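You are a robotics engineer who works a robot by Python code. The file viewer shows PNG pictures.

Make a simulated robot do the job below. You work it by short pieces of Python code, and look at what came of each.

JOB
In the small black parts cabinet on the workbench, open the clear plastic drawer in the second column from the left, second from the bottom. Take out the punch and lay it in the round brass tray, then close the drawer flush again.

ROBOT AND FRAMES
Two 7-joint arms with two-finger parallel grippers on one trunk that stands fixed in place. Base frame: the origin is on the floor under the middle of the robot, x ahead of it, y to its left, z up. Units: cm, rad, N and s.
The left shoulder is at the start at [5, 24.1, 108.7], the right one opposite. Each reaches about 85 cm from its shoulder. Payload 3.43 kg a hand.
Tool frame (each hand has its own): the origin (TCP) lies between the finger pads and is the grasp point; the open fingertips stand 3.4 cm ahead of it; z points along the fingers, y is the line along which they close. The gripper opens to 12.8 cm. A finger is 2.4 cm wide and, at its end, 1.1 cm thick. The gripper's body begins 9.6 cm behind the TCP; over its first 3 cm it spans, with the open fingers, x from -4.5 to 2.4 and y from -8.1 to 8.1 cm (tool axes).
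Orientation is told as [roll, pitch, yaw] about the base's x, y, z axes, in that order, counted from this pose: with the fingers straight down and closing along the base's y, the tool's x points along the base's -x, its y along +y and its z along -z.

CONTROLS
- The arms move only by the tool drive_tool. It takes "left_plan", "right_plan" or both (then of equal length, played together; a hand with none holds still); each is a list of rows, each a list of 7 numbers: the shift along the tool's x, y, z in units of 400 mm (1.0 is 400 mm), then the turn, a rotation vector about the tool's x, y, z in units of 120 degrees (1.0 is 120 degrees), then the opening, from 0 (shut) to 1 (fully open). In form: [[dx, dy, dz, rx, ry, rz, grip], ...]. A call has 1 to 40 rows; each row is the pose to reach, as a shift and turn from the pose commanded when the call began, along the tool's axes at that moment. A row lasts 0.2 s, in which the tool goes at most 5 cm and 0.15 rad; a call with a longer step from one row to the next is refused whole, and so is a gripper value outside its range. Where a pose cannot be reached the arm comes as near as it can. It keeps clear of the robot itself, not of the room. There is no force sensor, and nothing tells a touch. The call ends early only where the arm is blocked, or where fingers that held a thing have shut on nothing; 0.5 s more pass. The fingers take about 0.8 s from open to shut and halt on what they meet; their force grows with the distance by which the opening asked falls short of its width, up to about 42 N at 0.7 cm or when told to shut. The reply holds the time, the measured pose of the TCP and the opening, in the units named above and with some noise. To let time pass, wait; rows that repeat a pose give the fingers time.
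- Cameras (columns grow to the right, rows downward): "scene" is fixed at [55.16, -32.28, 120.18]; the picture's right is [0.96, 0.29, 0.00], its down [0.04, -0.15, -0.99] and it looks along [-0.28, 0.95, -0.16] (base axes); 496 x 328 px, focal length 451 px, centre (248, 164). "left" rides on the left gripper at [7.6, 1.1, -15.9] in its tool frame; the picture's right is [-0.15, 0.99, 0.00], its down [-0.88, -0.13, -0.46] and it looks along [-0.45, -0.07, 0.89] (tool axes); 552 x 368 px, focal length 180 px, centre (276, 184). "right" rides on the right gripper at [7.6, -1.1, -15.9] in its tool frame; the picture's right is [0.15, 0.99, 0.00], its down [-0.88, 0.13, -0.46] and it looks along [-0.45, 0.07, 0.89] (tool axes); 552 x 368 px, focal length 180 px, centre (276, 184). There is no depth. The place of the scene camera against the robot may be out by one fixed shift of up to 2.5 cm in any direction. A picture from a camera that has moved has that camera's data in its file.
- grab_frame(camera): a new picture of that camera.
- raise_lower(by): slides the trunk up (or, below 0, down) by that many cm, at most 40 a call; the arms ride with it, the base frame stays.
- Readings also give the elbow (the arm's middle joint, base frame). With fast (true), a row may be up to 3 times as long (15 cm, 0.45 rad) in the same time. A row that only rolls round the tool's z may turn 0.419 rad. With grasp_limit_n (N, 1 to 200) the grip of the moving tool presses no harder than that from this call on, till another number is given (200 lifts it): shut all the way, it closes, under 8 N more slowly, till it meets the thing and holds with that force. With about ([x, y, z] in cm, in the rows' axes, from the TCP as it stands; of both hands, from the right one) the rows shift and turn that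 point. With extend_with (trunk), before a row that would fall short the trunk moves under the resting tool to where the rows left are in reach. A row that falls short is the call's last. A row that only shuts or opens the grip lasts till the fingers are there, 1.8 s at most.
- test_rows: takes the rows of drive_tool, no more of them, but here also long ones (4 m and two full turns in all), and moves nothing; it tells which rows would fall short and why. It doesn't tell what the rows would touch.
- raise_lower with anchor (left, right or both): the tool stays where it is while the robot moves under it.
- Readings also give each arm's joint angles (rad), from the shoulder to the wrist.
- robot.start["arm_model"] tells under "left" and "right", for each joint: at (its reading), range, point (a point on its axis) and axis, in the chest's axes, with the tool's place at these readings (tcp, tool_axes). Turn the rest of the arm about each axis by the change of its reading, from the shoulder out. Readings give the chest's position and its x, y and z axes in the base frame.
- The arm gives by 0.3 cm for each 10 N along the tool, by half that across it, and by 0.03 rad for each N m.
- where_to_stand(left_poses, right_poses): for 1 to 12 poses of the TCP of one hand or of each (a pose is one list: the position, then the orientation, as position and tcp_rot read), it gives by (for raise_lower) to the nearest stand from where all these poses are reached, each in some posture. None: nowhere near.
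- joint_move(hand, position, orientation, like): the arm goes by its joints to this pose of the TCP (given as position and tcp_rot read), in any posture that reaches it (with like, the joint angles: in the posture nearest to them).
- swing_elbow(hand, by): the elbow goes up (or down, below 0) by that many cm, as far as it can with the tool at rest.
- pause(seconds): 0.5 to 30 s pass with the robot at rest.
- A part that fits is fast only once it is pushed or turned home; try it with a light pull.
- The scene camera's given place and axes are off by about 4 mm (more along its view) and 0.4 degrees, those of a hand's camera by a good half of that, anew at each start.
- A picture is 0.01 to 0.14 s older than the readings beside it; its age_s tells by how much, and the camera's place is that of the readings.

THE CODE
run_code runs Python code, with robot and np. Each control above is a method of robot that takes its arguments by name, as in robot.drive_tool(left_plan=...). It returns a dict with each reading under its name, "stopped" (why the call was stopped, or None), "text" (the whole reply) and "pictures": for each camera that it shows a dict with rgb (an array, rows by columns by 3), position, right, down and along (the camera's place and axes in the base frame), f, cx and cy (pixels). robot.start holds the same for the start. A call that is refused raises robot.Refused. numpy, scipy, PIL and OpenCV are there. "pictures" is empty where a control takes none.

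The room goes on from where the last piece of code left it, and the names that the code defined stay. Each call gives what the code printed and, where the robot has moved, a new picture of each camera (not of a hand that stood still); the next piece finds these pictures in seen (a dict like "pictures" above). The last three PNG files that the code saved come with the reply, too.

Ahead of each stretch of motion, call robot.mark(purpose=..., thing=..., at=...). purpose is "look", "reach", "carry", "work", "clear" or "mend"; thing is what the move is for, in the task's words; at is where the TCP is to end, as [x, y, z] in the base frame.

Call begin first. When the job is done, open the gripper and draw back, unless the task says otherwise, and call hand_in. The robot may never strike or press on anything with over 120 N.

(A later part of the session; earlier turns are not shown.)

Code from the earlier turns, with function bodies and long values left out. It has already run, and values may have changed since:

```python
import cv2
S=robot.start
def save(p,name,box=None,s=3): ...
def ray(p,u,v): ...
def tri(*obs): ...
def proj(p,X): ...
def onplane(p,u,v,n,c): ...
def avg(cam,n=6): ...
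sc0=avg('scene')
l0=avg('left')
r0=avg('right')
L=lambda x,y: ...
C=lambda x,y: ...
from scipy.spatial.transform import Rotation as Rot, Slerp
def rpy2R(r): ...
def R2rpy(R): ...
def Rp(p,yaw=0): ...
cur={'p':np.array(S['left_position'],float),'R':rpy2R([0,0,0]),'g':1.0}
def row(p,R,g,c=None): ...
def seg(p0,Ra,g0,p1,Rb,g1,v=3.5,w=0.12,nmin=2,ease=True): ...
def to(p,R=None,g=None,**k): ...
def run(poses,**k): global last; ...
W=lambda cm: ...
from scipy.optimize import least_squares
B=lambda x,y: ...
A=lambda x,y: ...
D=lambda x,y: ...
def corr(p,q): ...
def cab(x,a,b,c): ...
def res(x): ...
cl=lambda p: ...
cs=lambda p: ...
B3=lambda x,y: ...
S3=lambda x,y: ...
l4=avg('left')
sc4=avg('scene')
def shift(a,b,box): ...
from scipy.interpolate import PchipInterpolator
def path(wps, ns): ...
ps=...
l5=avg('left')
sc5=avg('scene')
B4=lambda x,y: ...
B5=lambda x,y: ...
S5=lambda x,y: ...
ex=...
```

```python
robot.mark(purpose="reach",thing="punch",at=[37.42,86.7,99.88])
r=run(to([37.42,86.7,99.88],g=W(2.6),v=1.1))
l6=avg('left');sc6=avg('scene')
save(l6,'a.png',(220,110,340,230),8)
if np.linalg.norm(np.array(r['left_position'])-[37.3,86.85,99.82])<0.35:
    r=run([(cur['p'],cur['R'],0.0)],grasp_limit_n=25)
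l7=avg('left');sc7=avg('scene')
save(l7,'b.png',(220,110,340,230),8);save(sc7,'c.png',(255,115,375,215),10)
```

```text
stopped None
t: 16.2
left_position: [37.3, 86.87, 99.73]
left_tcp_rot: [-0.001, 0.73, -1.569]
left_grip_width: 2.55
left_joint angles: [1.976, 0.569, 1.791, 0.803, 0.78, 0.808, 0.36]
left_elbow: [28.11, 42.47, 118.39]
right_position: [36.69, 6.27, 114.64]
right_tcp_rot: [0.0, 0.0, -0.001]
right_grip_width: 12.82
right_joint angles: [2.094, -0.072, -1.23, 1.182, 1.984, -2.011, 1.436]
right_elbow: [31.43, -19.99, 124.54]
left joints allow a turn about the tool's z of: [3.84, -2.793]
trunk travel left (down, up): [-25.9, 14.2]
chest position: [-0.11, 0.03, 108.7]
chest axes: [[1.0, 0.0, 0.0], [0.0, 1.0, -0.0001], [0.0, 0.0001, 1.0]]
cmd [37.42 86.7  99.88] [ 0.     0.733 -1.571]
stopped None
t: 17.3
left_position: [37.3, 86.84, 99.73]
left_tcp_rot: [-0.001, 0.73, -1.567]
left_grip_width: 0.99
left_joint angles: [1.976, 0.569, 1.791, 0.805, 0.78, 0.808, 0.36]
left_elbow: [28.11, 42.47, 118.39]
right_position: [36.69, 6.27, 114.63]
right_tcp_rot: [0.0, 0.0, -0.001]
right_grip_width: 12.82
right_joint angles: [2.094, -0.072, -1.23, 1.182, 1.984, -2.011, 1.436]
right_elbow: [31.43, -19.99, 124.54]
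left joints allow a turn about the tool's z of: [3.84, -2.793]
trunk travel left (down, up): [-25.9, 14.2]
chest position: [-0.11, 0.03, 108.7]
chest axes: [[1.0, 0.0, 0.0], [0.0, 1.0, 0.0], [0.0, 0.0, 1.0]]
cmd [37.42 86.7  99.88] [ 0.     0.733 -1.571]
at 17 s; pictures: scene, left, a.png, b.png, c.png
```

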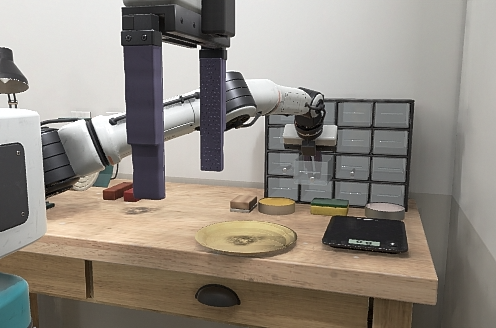

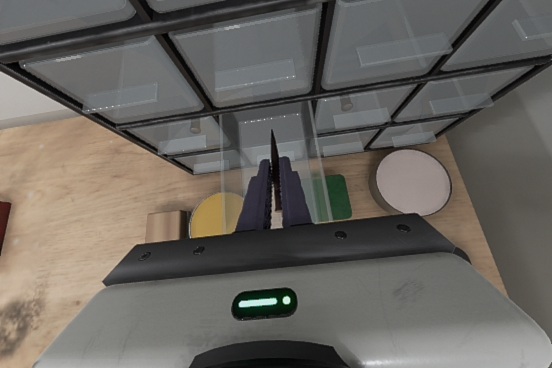

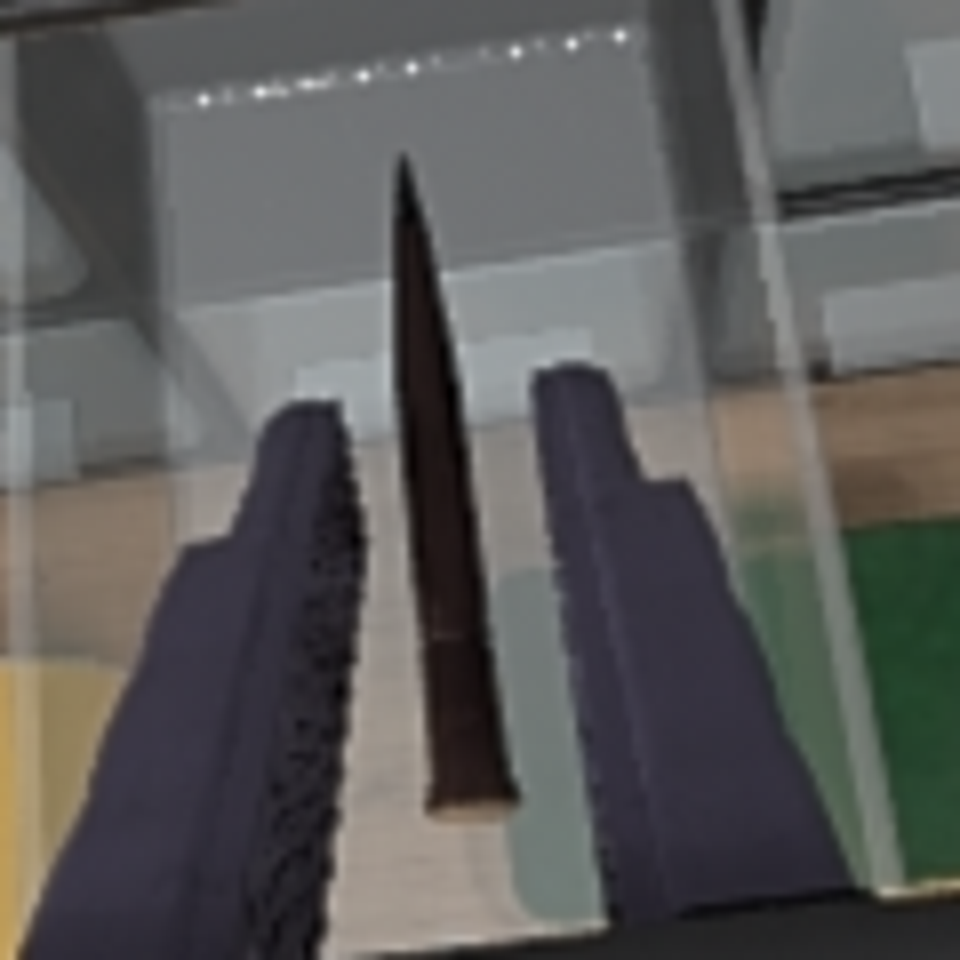

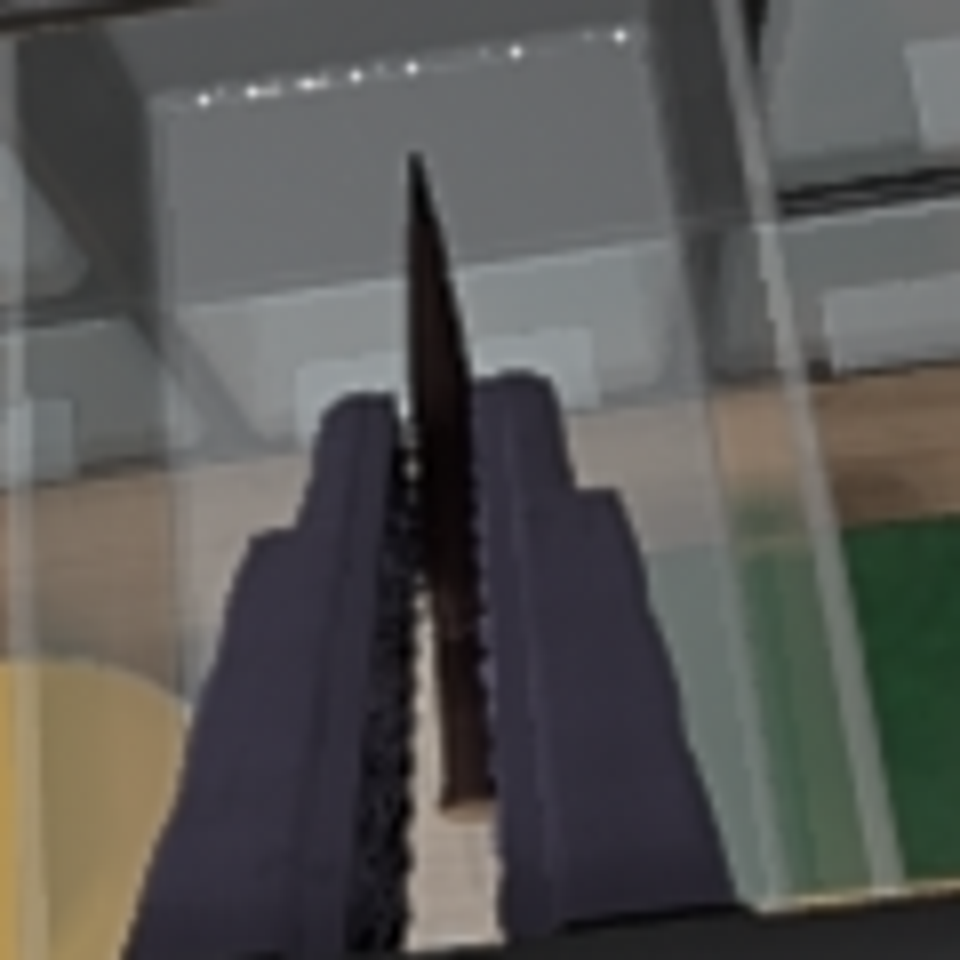

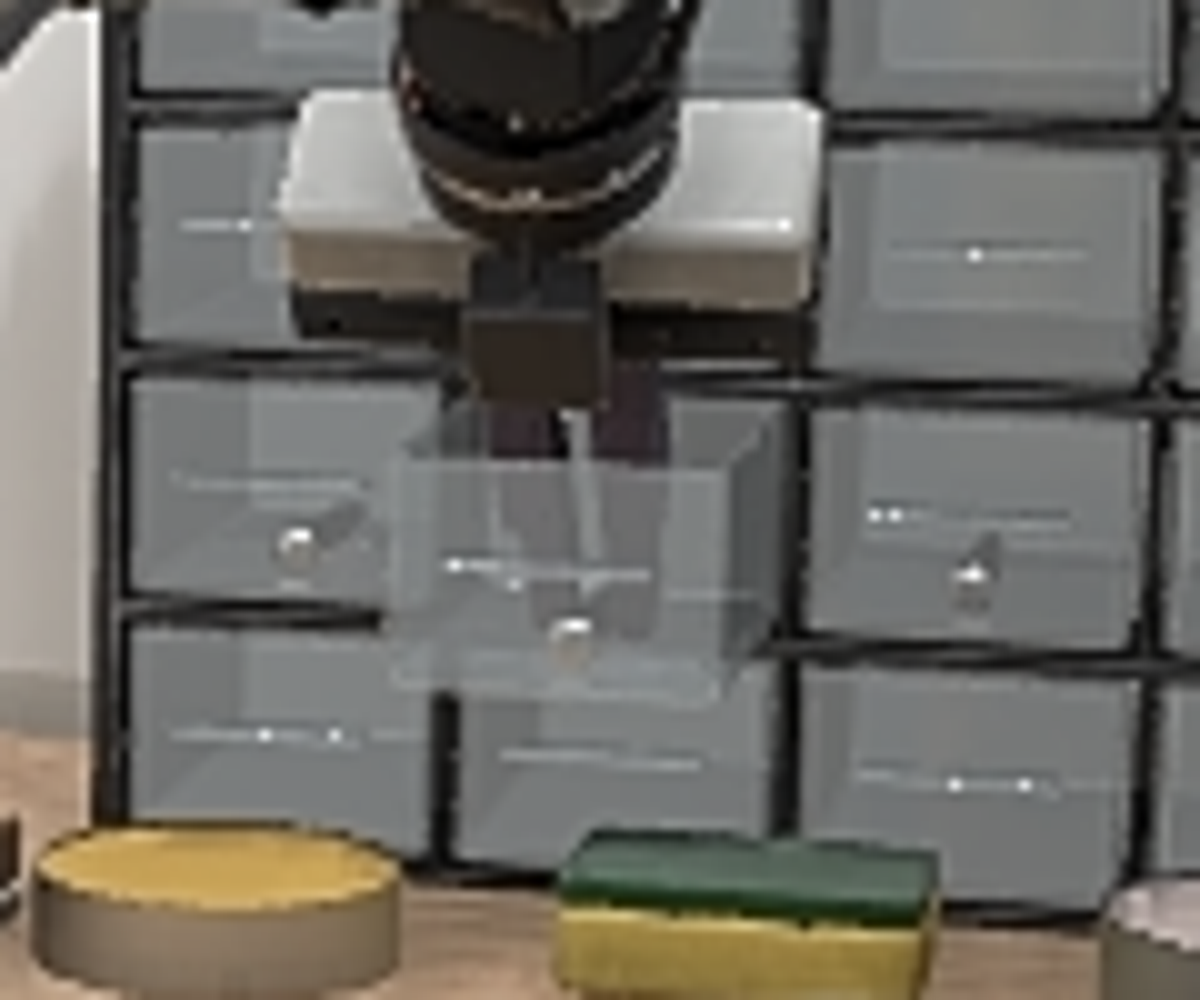

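```python
Pg=np.array(r['left_position']);off=cur['p']-Pg
headT=Rp(48).T@(np.array([37.35,83.7,97.05])-Pg);tipT=Rp(48).T@(np.array([37.35,94.15,96.9])-Pg)
def byhead(y,z,p,x=37.3): return [*(np.array([x,y,z])-Rp(p)@headT+off),p,0,0]
wps=[[*cur['p'],48,0,0],byhead(83.2,98.2,48.5),byhead(82.4,101,52)]
nxt=[byhead(82.35,103.6,54),byhead(80.2,105.4,53),byhead(75,106.8,50)]
for w in wps+nxt:
    P=np.array(w[:3])-off;print(np.round(w,2),(P+Rp(w[3])@headT).round(2),(P+Rp(w[3])@tipT).round(2))
t=robot.test_rows(left_plan=[row(*q) for q in path(wps+nxt,[3,4,3,2,3])])['text'];print(t)
if 'every row' in t:
    robot.mark(purpose="carry",thing="punch: lift it out of the drawer",at=[float(a) for a in wps[-1][:3]])
    r=run(path(wps,[3,4]))
    l8=avg('left');sc8=avg('scene')
    save(l8,'b.png',(220,110,340,230),8);save(sc8,'c.png',(255,115,375,215),10)
# tray rim
for z in (89.5,90,90.5):
  for p,pts,s,o in [(cl(l0),[(666,505),(700,443),(765,420),(830,440),(858,490),(835,550),(690,560)],2.5,(0,0)),(r0,[(1145,350),(1165,290),(1230,205),(1300,167),(1220,421),(1170,405),(1300,398),(1370,340)],2.5,(0,0)),(cs(sc0),[(75,787),(585,790),(330,701),(330,868),(150,842),(500,846),(170,718),(490,720)],5,(180,80))]:
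    Q=np.array([onplane(p,o[0]+a/s,o[1]+b/s,[0,0,1],z)[:2] for a,b in pts])
    c=least_squares(lambda c:np.linalg.norm(Q-c[:2],axis=1)-c[2],[27,57,10]).x;print(z,c.round(2))
```

```text
[37.42 86.7  99.88 48.    0.    0.  ] [37.35 83.7  97.05] [37.35 94.15 96.9 ]
[ 37.37  86.22 101.    48.5    0.     0.  ] [37.3 83.2 98.2] [37.3  93.65 97.96]
[ 37.37  85.58 103.6   52.     0.     0.  ] [ 37.3  82.4 101. ] [ 37.3   92.81 100.12]
[ 37.37  85.61 106.09  54.     0.     0.  ] [ 37.3   82.35 103.6 ] [ 37.3   92.73 102.36]
[ 37.37  83.42 107.95  53.     0.     0.  ] [ 37.3  80.2 105.4] [ 37.3   90.6  104.34]
[ 37.37  78.09 109.52  50.     0.     0.  ] [ 37.3  75.  106.8] [ 37.3   85.44 106.29]
every row is in reach
stopped None
t: 19.1
left_position: [37.13, 85.72, 103.38]
left_tcp_rot: [0.0, 0.661, -1.568]
left_grip_width: 0.99
left_joint angles: [2.059, 0.592, 1.738, 0.705, 0.754, 0.976, 0.365]
left_elbow: [26.72, 42.95, 120.02]
right_position: [36.67, 6.28, 114.64]
right_tcp_rot: [0.0, 0.0, -0.001]
right_grip_width: 12.82
right_joint angles: [2.094, -0.072, -1.23, 1.182, 1.984, -2.011, 1.436]
right_elbow: [31.43, -19.99, 124.54]
left joints allow a turn about the tool's z of: [3.665, -2.618]
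trunk travel left (down, up): [-25.9, 14.2]
chest position: [-0.13, 0.04, 108.7]
chest axes: [[1.0, -0.0001, 0.0003], [0.0001, 1.0, -0.0001], [-0.0003, 0.0001, 1.0]]
cmd [ 37.37  85.58 103.6 ] [ 0.     0.663 -1.571]
89.5 [27.19 57.23 10.95]
89.5 [27.   56.83 10.89]
89.5 [27.53 56.5  11.06]
90 [26.85 57.18 10.83]
90 [27.03 56.2  10.76]
90 [27.97 55.03 10.88]
90.5 [26.51 57.13 10.7 ]
90.5 [27.05 55.57 10.62]
90.5 [28.41 53.56 10.7 ]
at 19 s; pictures: scene, left, b.png, c.png
```

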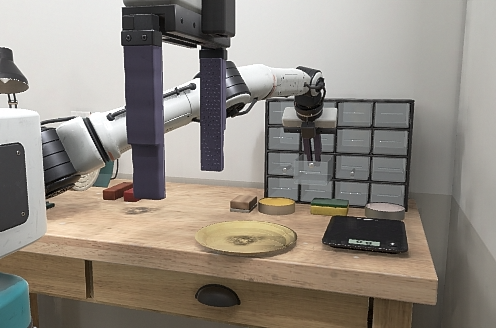

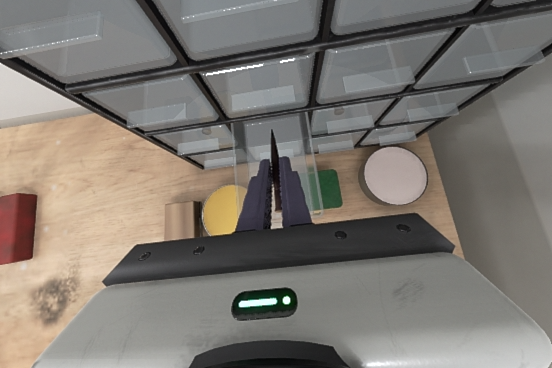

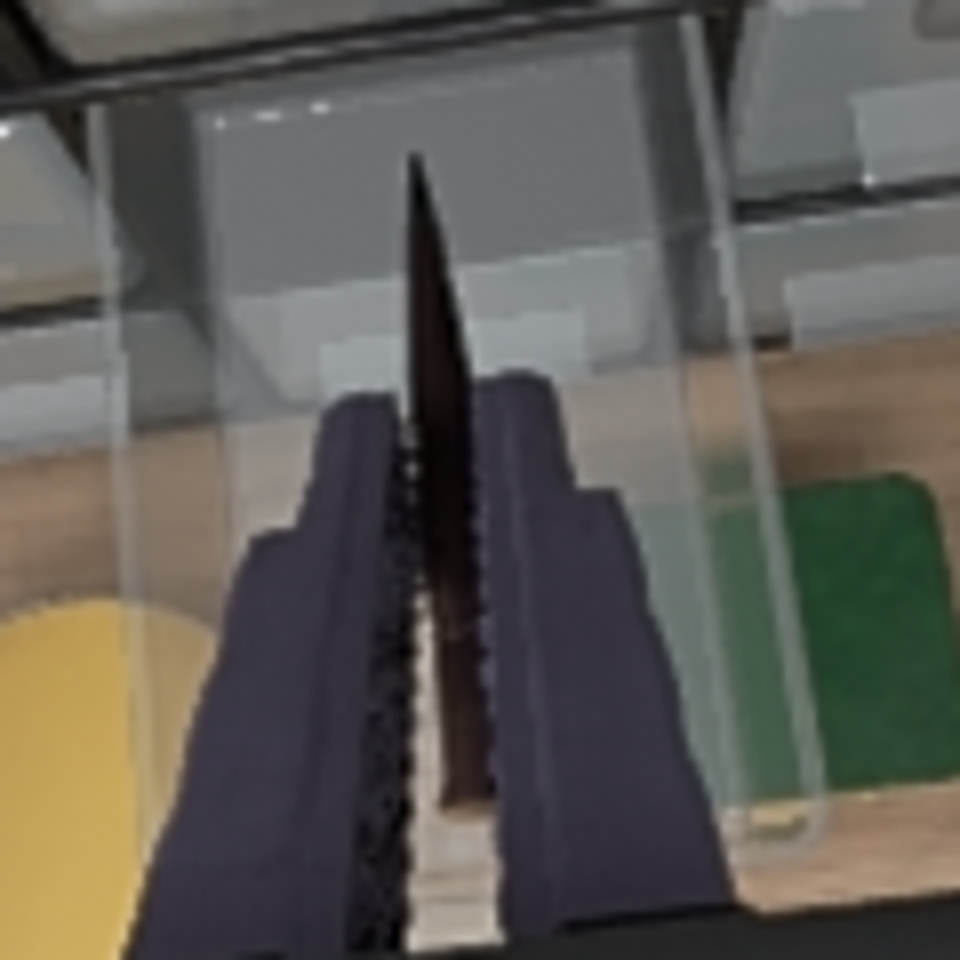

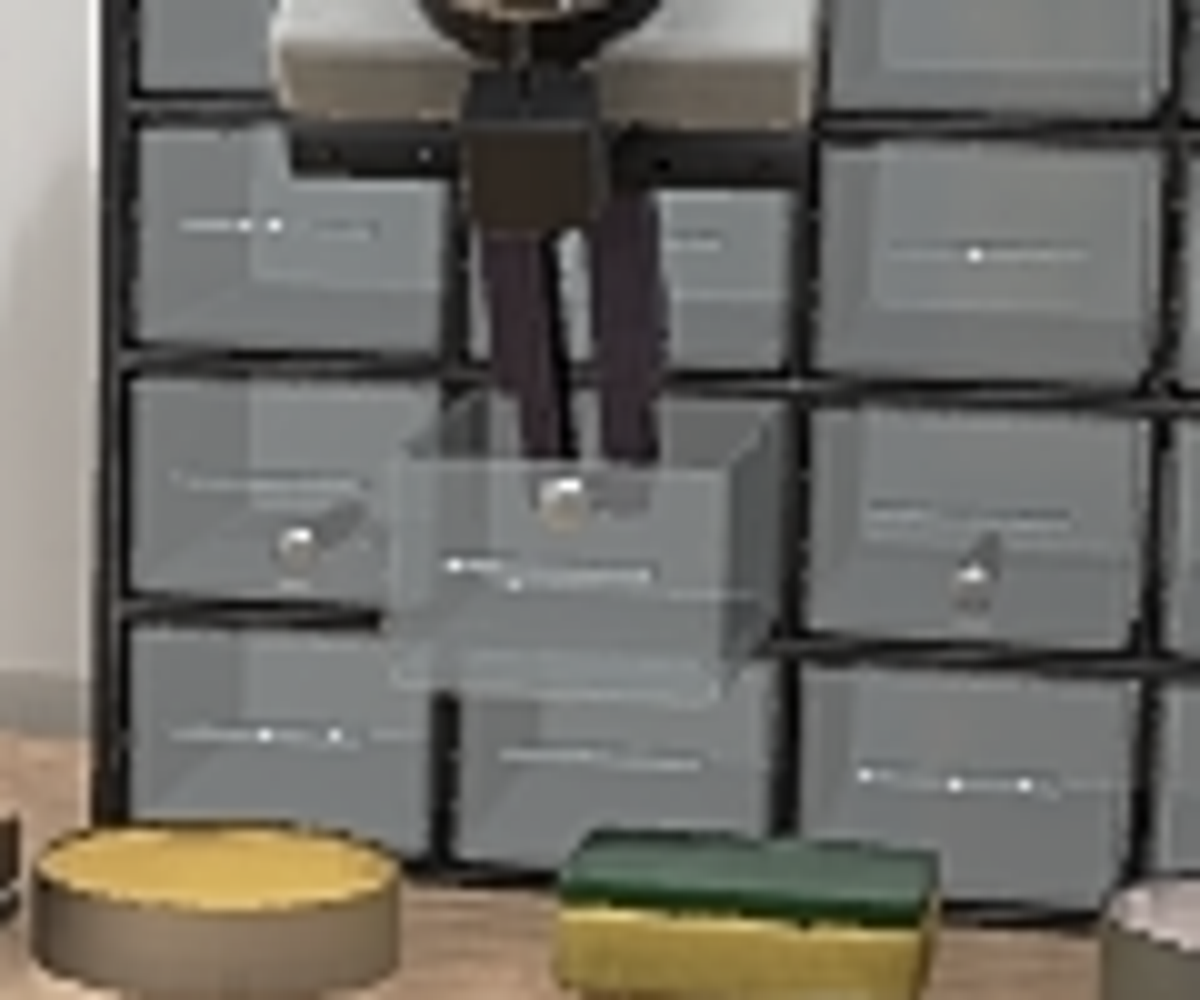

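```python
AM=S['arm_model']['left']
def fk(q,ch=np.array([-0.13,0.04,108.7])):
    R=np.eye(3);t=np.zeros(3);pts=[]
    for i in range(7):
        a=np.array(AM['axis'][i]);p=np.array(AM['point'][i]);pts.append(R@p+t+ch)
        Ri=Rot.from_rotvec(a/np.linalg.norm(a)*(q[i]-AM['at'][i])).as_matrix()
        t=t+R@(p-Ri@p);R=R@Ri
    return R@np.array(AM['tcp'])+t+ch,R@np.array(AM['tool_axes']).T,pts
def track(q,poses):
    q=np.array(q,float);out=[]
    for P,R,g in poses:
        q0=q.copy()
        def e(q):
            p,Rr,_=fk(q);return np.r_[(p-P),30*Rot.from_matrix(R.T@Rr).as_rotvec(),0.3*(q-q0)]
        q=least_squares(e,q,bounds=np.array(AM['range']).T).x;out.append((q.round(2),fk(q)[2][3].round(1)))
    return out
for yaw in (0,-20,-35):
    c=np.array([27.1,56.9,0])-Rot.from_euler('z',yaw,degrees=True).apply([0,2.1,0])
    w2=[wps[-1]]+nxt+[[34,68,107.5,48,yaw*0.4,0],[c[0],c[1],96,48,yaw,0]]
    ps=path(w2,[3,2,3,4,8])
    t=robot.test_rows(left_plan=[row(*q) for q in ps+[([c[0],c[1],91.7],Rp(48,yaw),0)]]);print(yaw,{k:v for k,v in t.items() if k!='pictures'})
    for o in track(r['left_joint angles'],ps)[7::3]: print(o)
```

```text
0 {'stopped': None, 'text': 'every row is in reach', 'every row is in reach': ''}
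(array([2.18, 0.26, 1.68, 1.11, 0.74, 0.93, 0.28]), array([ 29.1,  34.1, 125.4]))
(array([ 2.23, -0.03,  1.73,  1.56,  0.78,  0.75,  0.19]), array([ 29.6,  25.1, 127.5]))
(array([ 2.27, -0.23,  1.79,  1.88,  0.83,  0.63,  0.12]), array([ 28.5,  18.8, 128.2]))
(array([ 2.31, -0.38,  1.9 ,  2.14,  0.92,  0.49,  0.07]), array([ 27. ,  14.5, 128.2]))
(array([ 2.43, -0.39,  2.15,  2.35,  0.99,  0.22,  0.07]), array([ 24.9,  14. , 130.2]))
-20 {'stopped': None, 'text': 'every row is in reach', 'every row is in reach': ''}
(array([2.18, 0.26, 1.68, 1.11, 0.74, 0.93, 0.28]), array([ 29.1,  34.1, 125.4]))
(array([ 2.31, -0.03,  1.78,  1.61,  0.79,  0.68,  0.05]), array([ 28.1,  25.3, 129.3]))
(array([ 2.48, -0.18,  1.91,  1.96,  0.85,  0.48, -0.16]), array([ 24.4,  20.4, 132.6]))
(array([ 2.7 , -0.2 ,  2.11,  2.25,  0.91,  0.2 , -0.35]), array([ 19. ,  19.5, 136. ]))
(array([ 2.94,  0.02,  2.33,  2.5 ,  0.78, -0.25, -0.37]), array([ 12.3,  26.3, 138.8]))
-35 {'stopped': None, 'text': 'left hand would fall short: row 20, 21 (row 20: joint 4 at its end (1 is at the shoulder); short by 0.6 cm and 0.0 rad; the last pose is in reach with the trunk moved by -10.0 cm; with extend_with the robot looks for a place from which the rows are in reach)', 'left hand would fall short': 'row 20, 21 (row 20: joint 4 at its end (1 is at the shoulder); short by 0.6 cm and 0.0 rad; the last pose is in reach with the trunk moved by -10.0 cm; with extend_with the robot looks for a place from which the rows are in reach)'}
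(array([2.18, 0.26, 1.68, 1.11, 0.74, 0.93, 0.28]), array([ 29.1,  34.1, 125.4]))
(array([ 2.38, -0.01,  1.82,  1.64,  0.8 ,  0.63, -0.06]), array([ 26.7,  25.7, 130.7]))
(array([ 2.65, -0.11,  2.  ,  2.  ,  0.83,  0.37, -0.37]), array([ 20.3,  22.7, 135.6]))
(array([ 2.96, -0.03,  2.18,  2.29,  0.78,  0.06, -0.58]), array([ 11.6,  24.9, 139. ]))
(array([ 2.57, -0.15,  1.94,  2.51,  2.06,  0.61, -1.85]), array([ 22.1,  21.4, 134.4]))
at 19 s; pictures: scene
```

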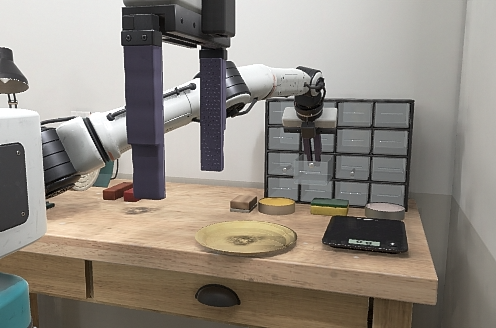

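```python
w2=[wps[-1]]+nxt+[[34,69,107.5,48,-7,0],[29,60.5,99.5,48,-14,0]]
ps=path(w2,[3,2,2,3,6])
print(track(r['left_joint angles'],ps)[-1])
robot.mark(purpose="carry",thing="punch to the round brass tray",at=[26.6,55.6,91.8])
r=run(ps)
l9=avg('left');sc9=avg('scene');r9=avg('right')
save(l9,'a.png',(170,90,390,260),6);save(sc9,'b.png',(170,140,340,270),7);save(r9,'c.png',(400,0,552,200),6)
```

```text
(array([ 2.69, -0.1 ,  2.14,  2.23,  0.91,  0.1 , -0.34]), array([ 19.5,  22.6, 136.1]))
stopped None
t: 22.7
left_position: [28.94, 60.61, 99.44]
left_tcp_rot: [0.0, 0.731, -1.811]
left_grip_width: 0.99
left_joint angles: [2.693, -0.089, 2.145, 2.234, 0.911, 0.089, -0.344]
left_elbow: [19.46, 22.91, 136.25]
right_position: [36.7, 6.27, 114.63]
right_tcp_rot: [0.0, 0.0, -0.001]
right_grip_width: 12.82
right_joint angles: [2.093, -0.07, -1.23, 1.182, 1.984, -2.011, 1.438]
right_elbow: [31.33, -19.98, 124.71]
left joints allow a turn about the tool's z of: [4.887, -3.84]
trunk travel left (down, up): [-25.9, 14.2]
chest position: [-0.11, 0.03, 108.73]
chest axes: [[1.0, 0.0, -0.0001], [0.0, 1.0, 0.0], [0.0001, 0.0, 1.0]]
cmd [29.  60.5 99.5] [ 0.     0.733 -1.815]
at 23 s; pictures: scene, left, a.png, b.png, c.png
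```

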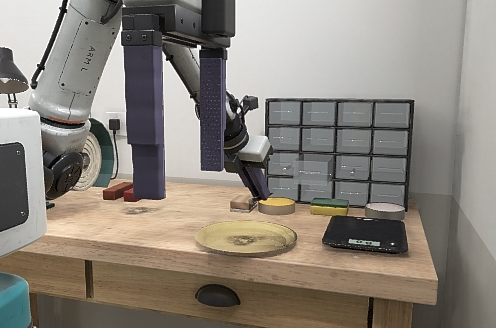

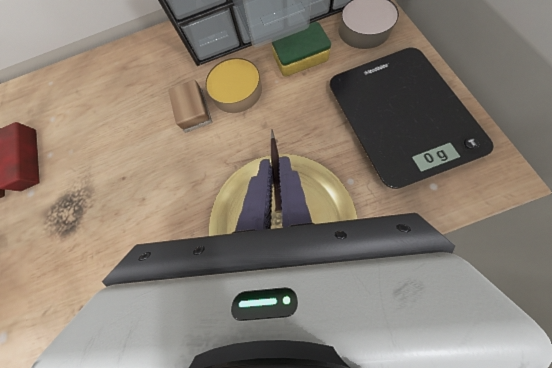

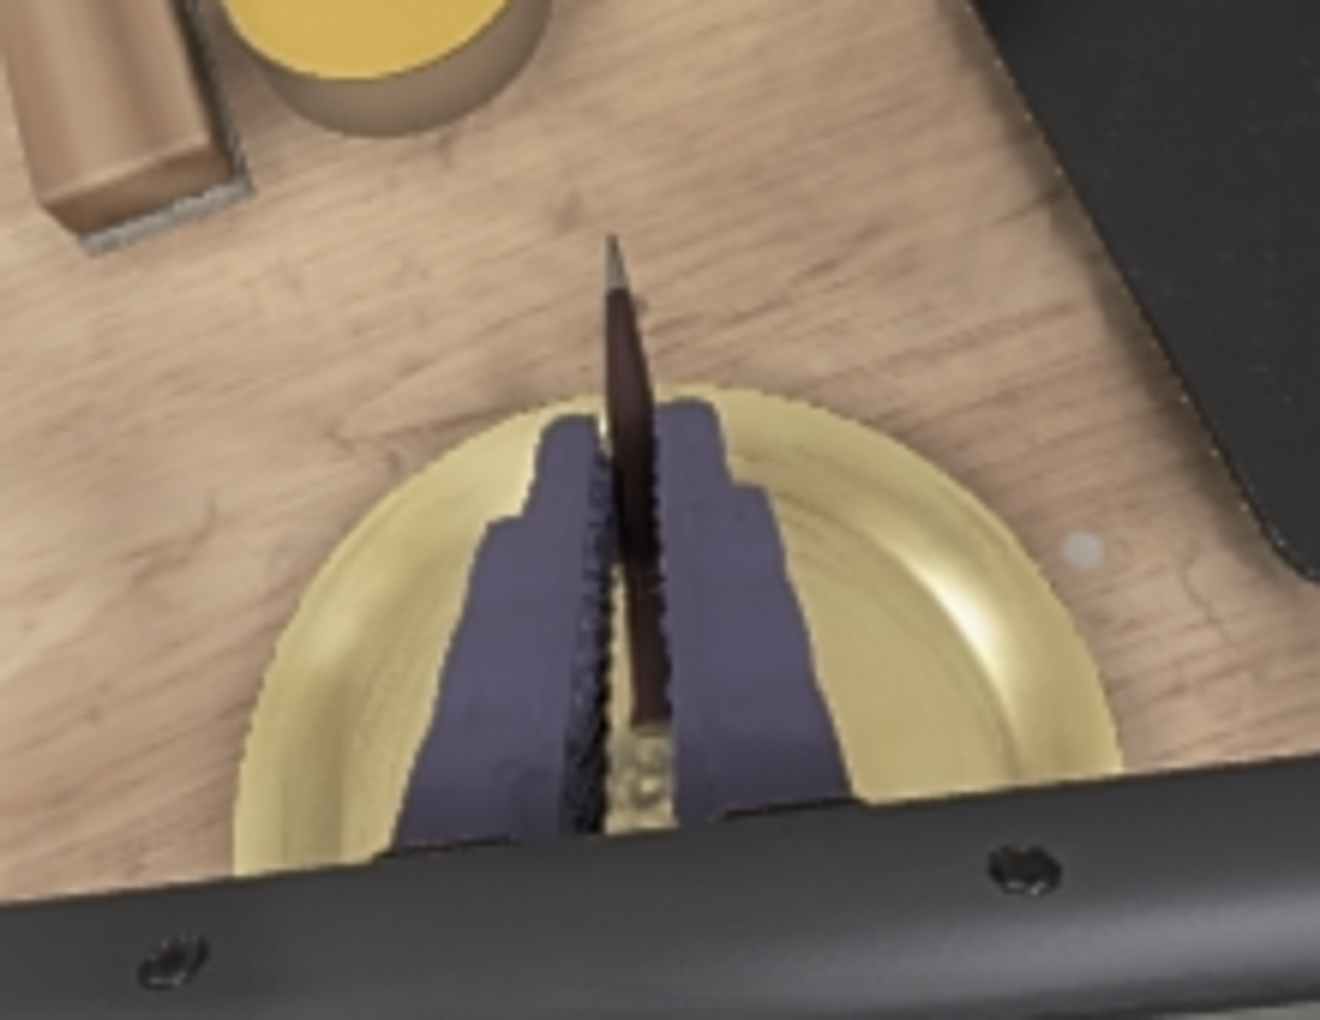

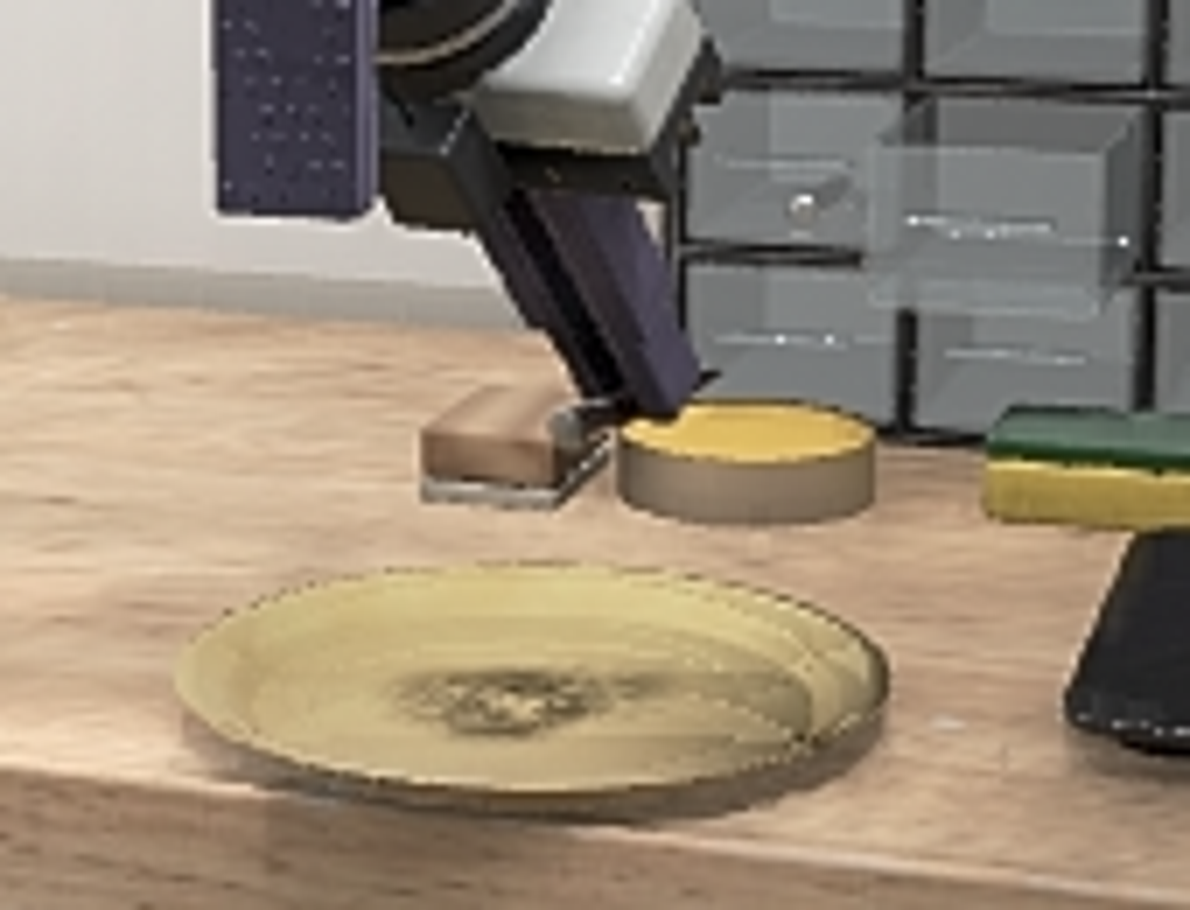

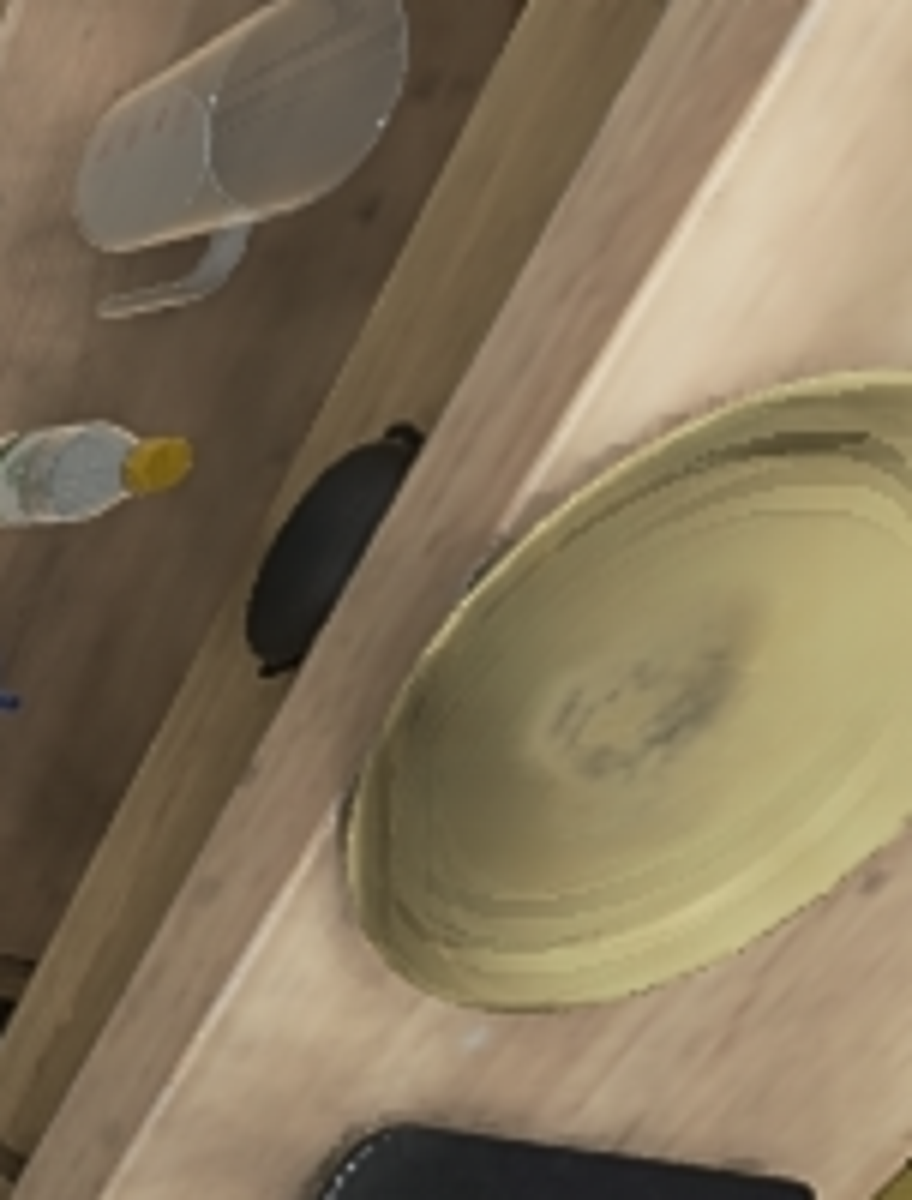

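```python
A9=lambda x,y:(cl(l9),170+x/6,90+y/6)
S9=lambda x,y:(cs(sc9),170+x/7,140+y/7)
R9=lambda x,y:(r9,400+x/6,y/6)
print('spot',tri(A9(1083,550),S9(945,723)),tri(A9(1083,550),R9(472,1041)))
print('knot',tri(A9(640,304),(cl(l0),875/2.5,517/2.5)),tri(A9(640,304),R9(872,882)))
print('spot2',tri((cl(l9),434,187.5),(cs(sc0),180+880/5,80+885/5)))
print('block',tri(A9(90,256),S9(422,503)))
for z in (89.2,89.5,89.8):
    Q=np.array([onplane(*A9(a,b),[0,0,1],z)[:2] for a,b in [(234,850),(262,690),(350,535),(500,423),(700,385),(880,432),(1030,555),(1122,760)]])
    print(z,least_squares(lambda c:np.linalg.norm(Q-c[:2],axis=1)-c[2],[27,57,10]).x.round(2))
ps=path([[29,60.5,99.5,48,-14,0],[27.3,56.2,94.5,48,-11,0],[27.1,55.5,91.75,48,-10,0]],[4,5])
print(track(r['left_joint angles'],ps)[-1]);print(robot.test_rows(left_plan=[row(*q) for q in ps])['text'])
```

```text
spot (array([39.93, 59.31, 88.02]), [0.11, 0.11]) (array([39.86, 59.3 , 88.32]), [0.06, 0.06])
knot (array([31.76, 70.97, 87.38]), [0.01, 0.01]) (array([31.4 , 70.35, 88.45]), [0.25, 0.25])
spot2 (array([50.78, 54.06, 88.09]), [0.08, 0.08])
block (array([16.34, 78.97, 87.86]), [0.01, 0.01])
89.2 [27.55 57.12 11.01]
89.5 [27.56 57.1  10.89]
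89.8 [27.58 57.08 10.77]
(array([ 2.72,  0.07,  2.43,  2.43,  0.91, -0.33, -0.18]), array([ 19. ,  27.6, 136.2]))
every row is in reach
at 23 s; pictures: scene
```

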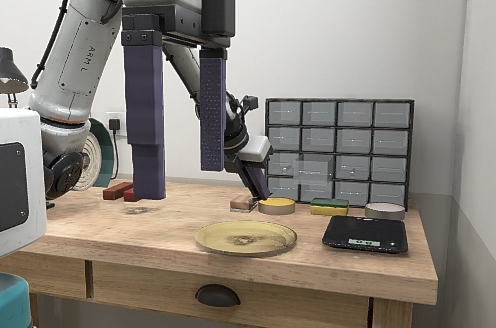

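```python
robot.mark(purpose="carry",thing="punch to the round brass tray",at=[27.1,55.4,91.68])
ps=path([[29,60.5,99.5,48,-14,0],[27.3,56.0,94.0,48,-11,0],[27.1,55.4,92.1,48,-10,0],[27.1,55.4,91.68,48,-10,0]],[4,3,2])
r=run(ps)
l10=avg('left');sc10=avg('scene');r10=avg('right')
save(l10,'a.png',(170,90,390,260),6);save(sc10,'b.png',(170,140,340,270),7);save(r10,'c.png',(400,0,552,200),6)
```

```text
stopped None
t: 24.6
left_position: [27.06, 55.53, 91.74]
left_tcp_rot: [0.008, 0.732, -1.744]
left_grip_width: 0.99
left_joint angles: [2.707, 0.066, 2.414, 2.433, 0.838, -0.328, -0.115]
left_elbow: [19.45, 27.7, 136.47]
right_position: [36.67, 6.25, 114.66]
right_tcp_rot: [0.0, 0.0, -0.001]
right_grip_width: 12.82
right_joint angles: [2.093, -0.07, -1.23, 1.183, 1.983, -2.009, 1.438]
right_elbow: [31.4, -19.89, 124.91]
left joints allow a turn about the tool's z of: [3.665, -3.491]
trunk travel left (down, up): [-25.9, 14.2]
chest position: [-0.04, 0.03, 108.83]
chest axes: [[1.0, 0.0, 0.0001], [0.0, 1.0, 0.0003], [-0.0001, -0.0003, 1.0]]
cmd [27.1  55.4  91.68] [ 0.     0.733 -1.745]
at 25 s; pictures: scene, left, a.png, b.png, c.png
```

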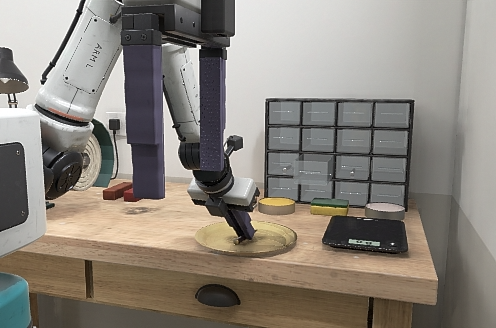

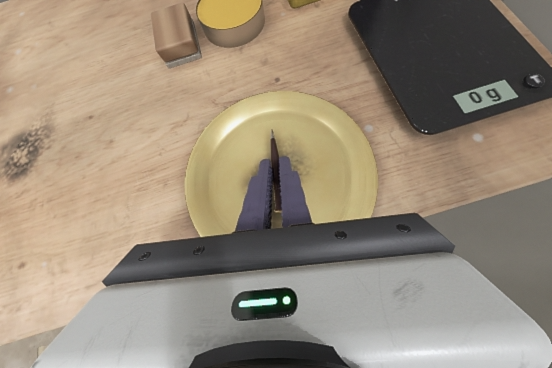

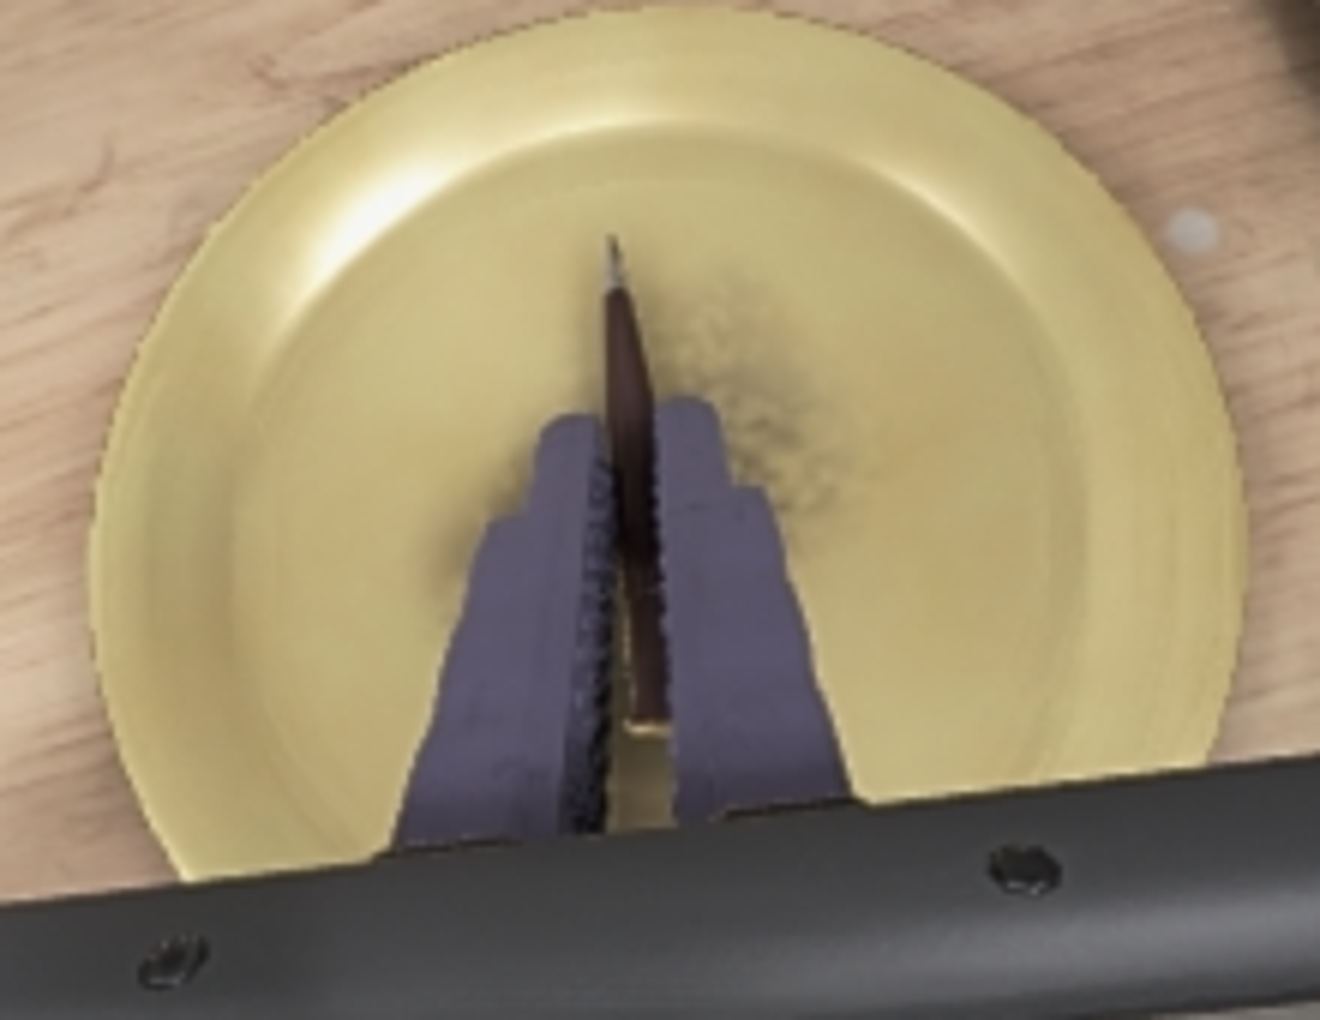

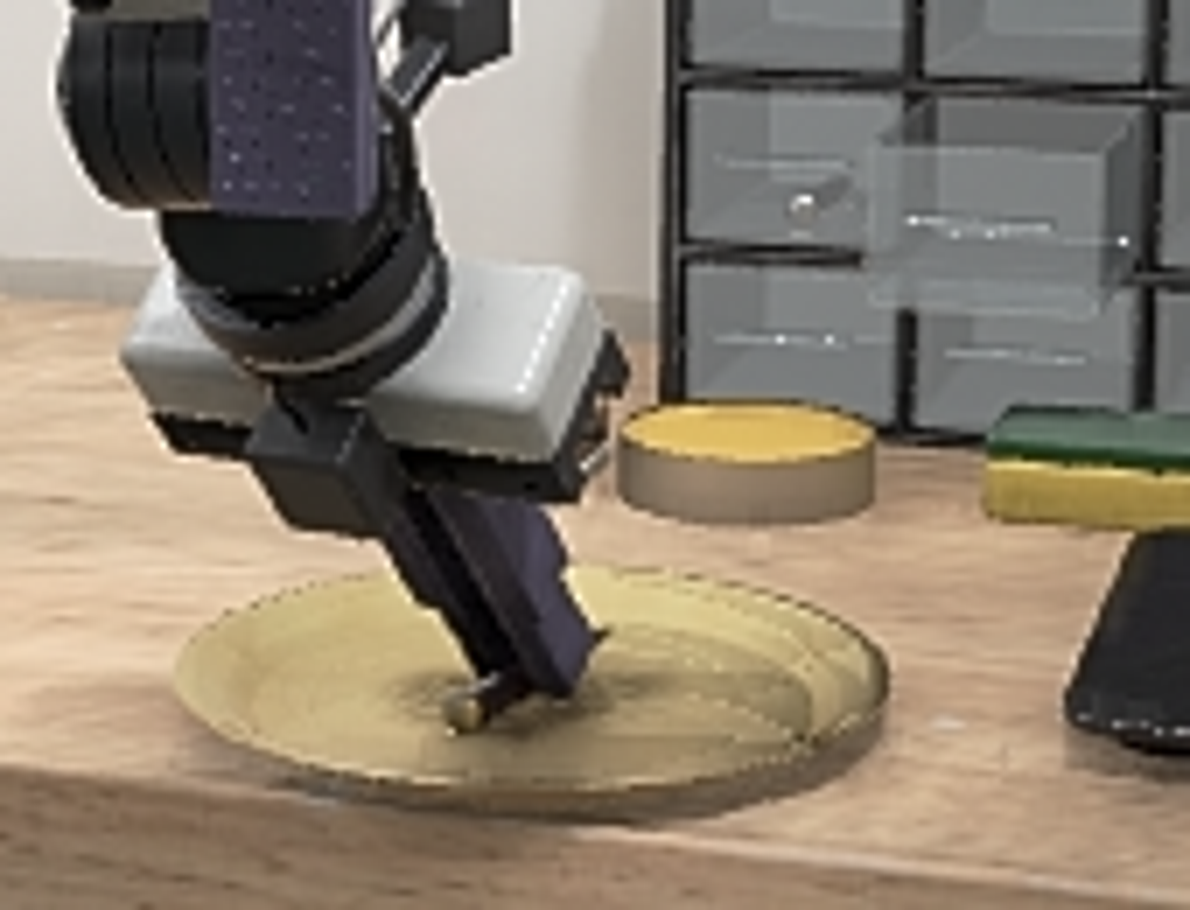

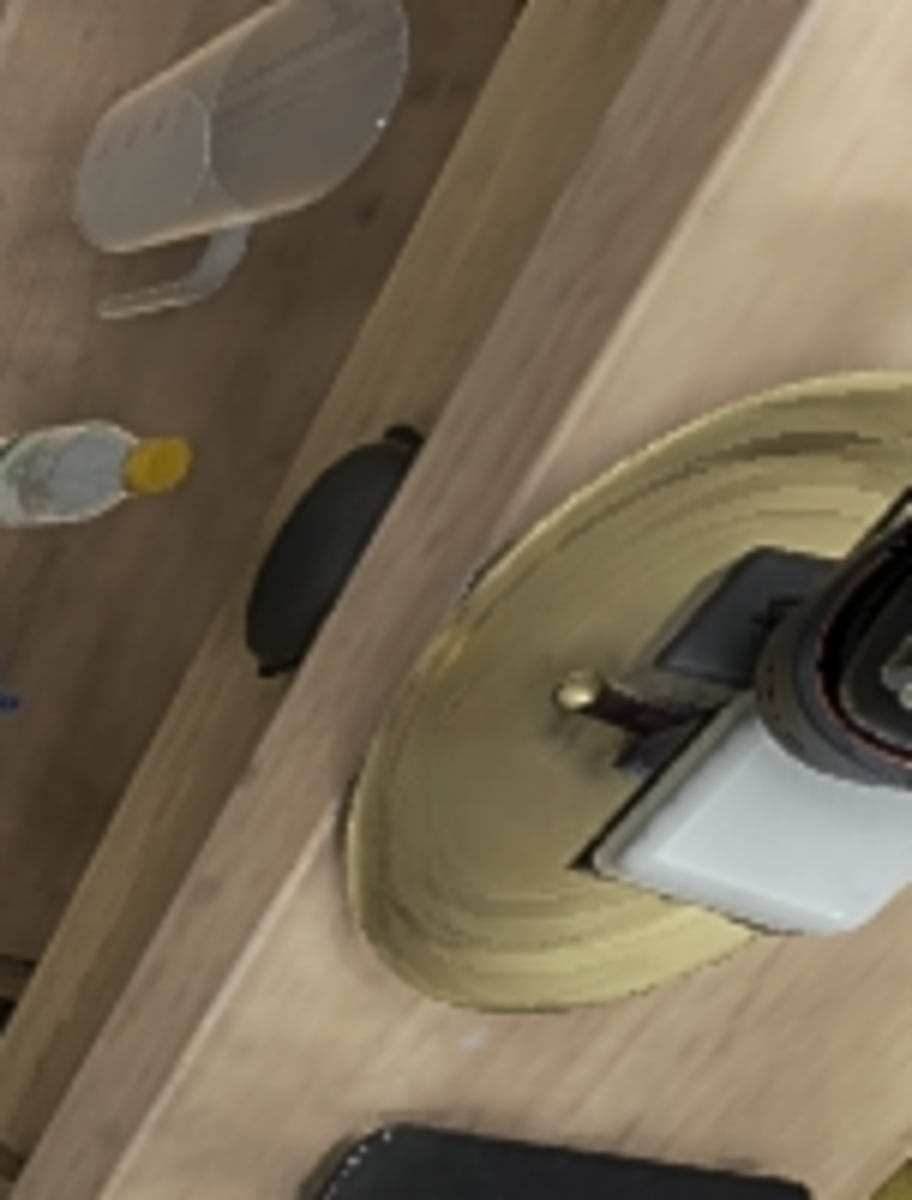

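```python
robot.mark(purpose="clear",thing="punch in the round brass tray",at=[27.1,55.4,91.68])
r=run([(cur['p'],cur['R'],W(2.6))])
robot.mark(purpose="reach",thing="handle of the open clear drawer",at=[37.35,75.5,100.55])
ps=path([[27.1,55.4,91.68,48,-10,2.6],[27.2,55.7,95.0,47,-10,2.6],[31,63,99.6,33,-6,2.6],[36.3,72,100.55,18,-1,2.6],[37.35,75.5,100.55,15,0,2.6]],[3,3,3,3])
r=run(ps)
l11=avg('left');sc11=avg('scene')
save(l11,'a.png',(190,60,370,210),7);save(sc11,'b.png',(170,120,370,270),6)
```

```text
stopped None
t: 25.4
left_position: [27.11, 55.45, 91.73]
left_tcp_rot: [0.006, 0.736, -1.746]
left_grip_width: 2.53
left_joint angles: [2.707, 0.068, 2.419, 2.433, 0.836, -0.337, -0.11]
left_elbow: [19.08, 27.77, 135.89]
right_position: [36.69, 6.23, 114.63]
right_tcp_rot: [0.0, 0.0, -0.001]
right_grip_width: 12.82
right_joint angles: [2.091, -0.07, -1.23, 1.183, 1.983, -2.009, 1.438]
right_elbow: [31.4, -19.89, 124.91]
left joints allow a turn about the tool's z of: [3.665, -3.491]
trunk travel left (down, up): [-25.9, 14.2]
chest position: [-0.04, 0.02, 108.81]
chest axes: [[1.0, 0.0, 0.0001], [0.0, 1.0, 0.0005], [-0.0001, -0.0005, 1.0]]
cmd [27.1  55.4  91.68] [ 0.     0.733 -1.745]
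stopped None
t: 28.3
left_position: [37.4, 75.61, 100.54]
left_tcp_rot: [-0.009, 1.306, -1.583]
left_grip_width: 2.56
left_joint angles: [2.063, 0.059, 2.135, 1.702, 1.398, -0.335, -0.29]
left_elbow: [32.96, 27.74, 122.51]
right_position: [36.69, 6.27, 114.64]
right_tcp_rot: [0.0, 0.0, -0.001]
right_grip_width: 12.82
right_joint angles: [2.094, -0.072, -1.23, 1.18, 1.984, -2.011, 1.436]
right_elbow: [31.23, -19.93, 124.61]
left joints allow a turn about the tool's z of: [6.283, -3.491]
trunk travel left (down, up): [-25.9, 14.2]
chest position: [0.11, 0.02, 108.75]
chest axes: [[1.0, 0.0, 0.0], [0.0, 1.0, 0.0], [0.0, 0.0, 1.0]]
cmd [ 37.35  75.5  100.55] [ 0.     1.309 -1.571]
at 28 s; pictures: scene, left, a.png, b.png
```

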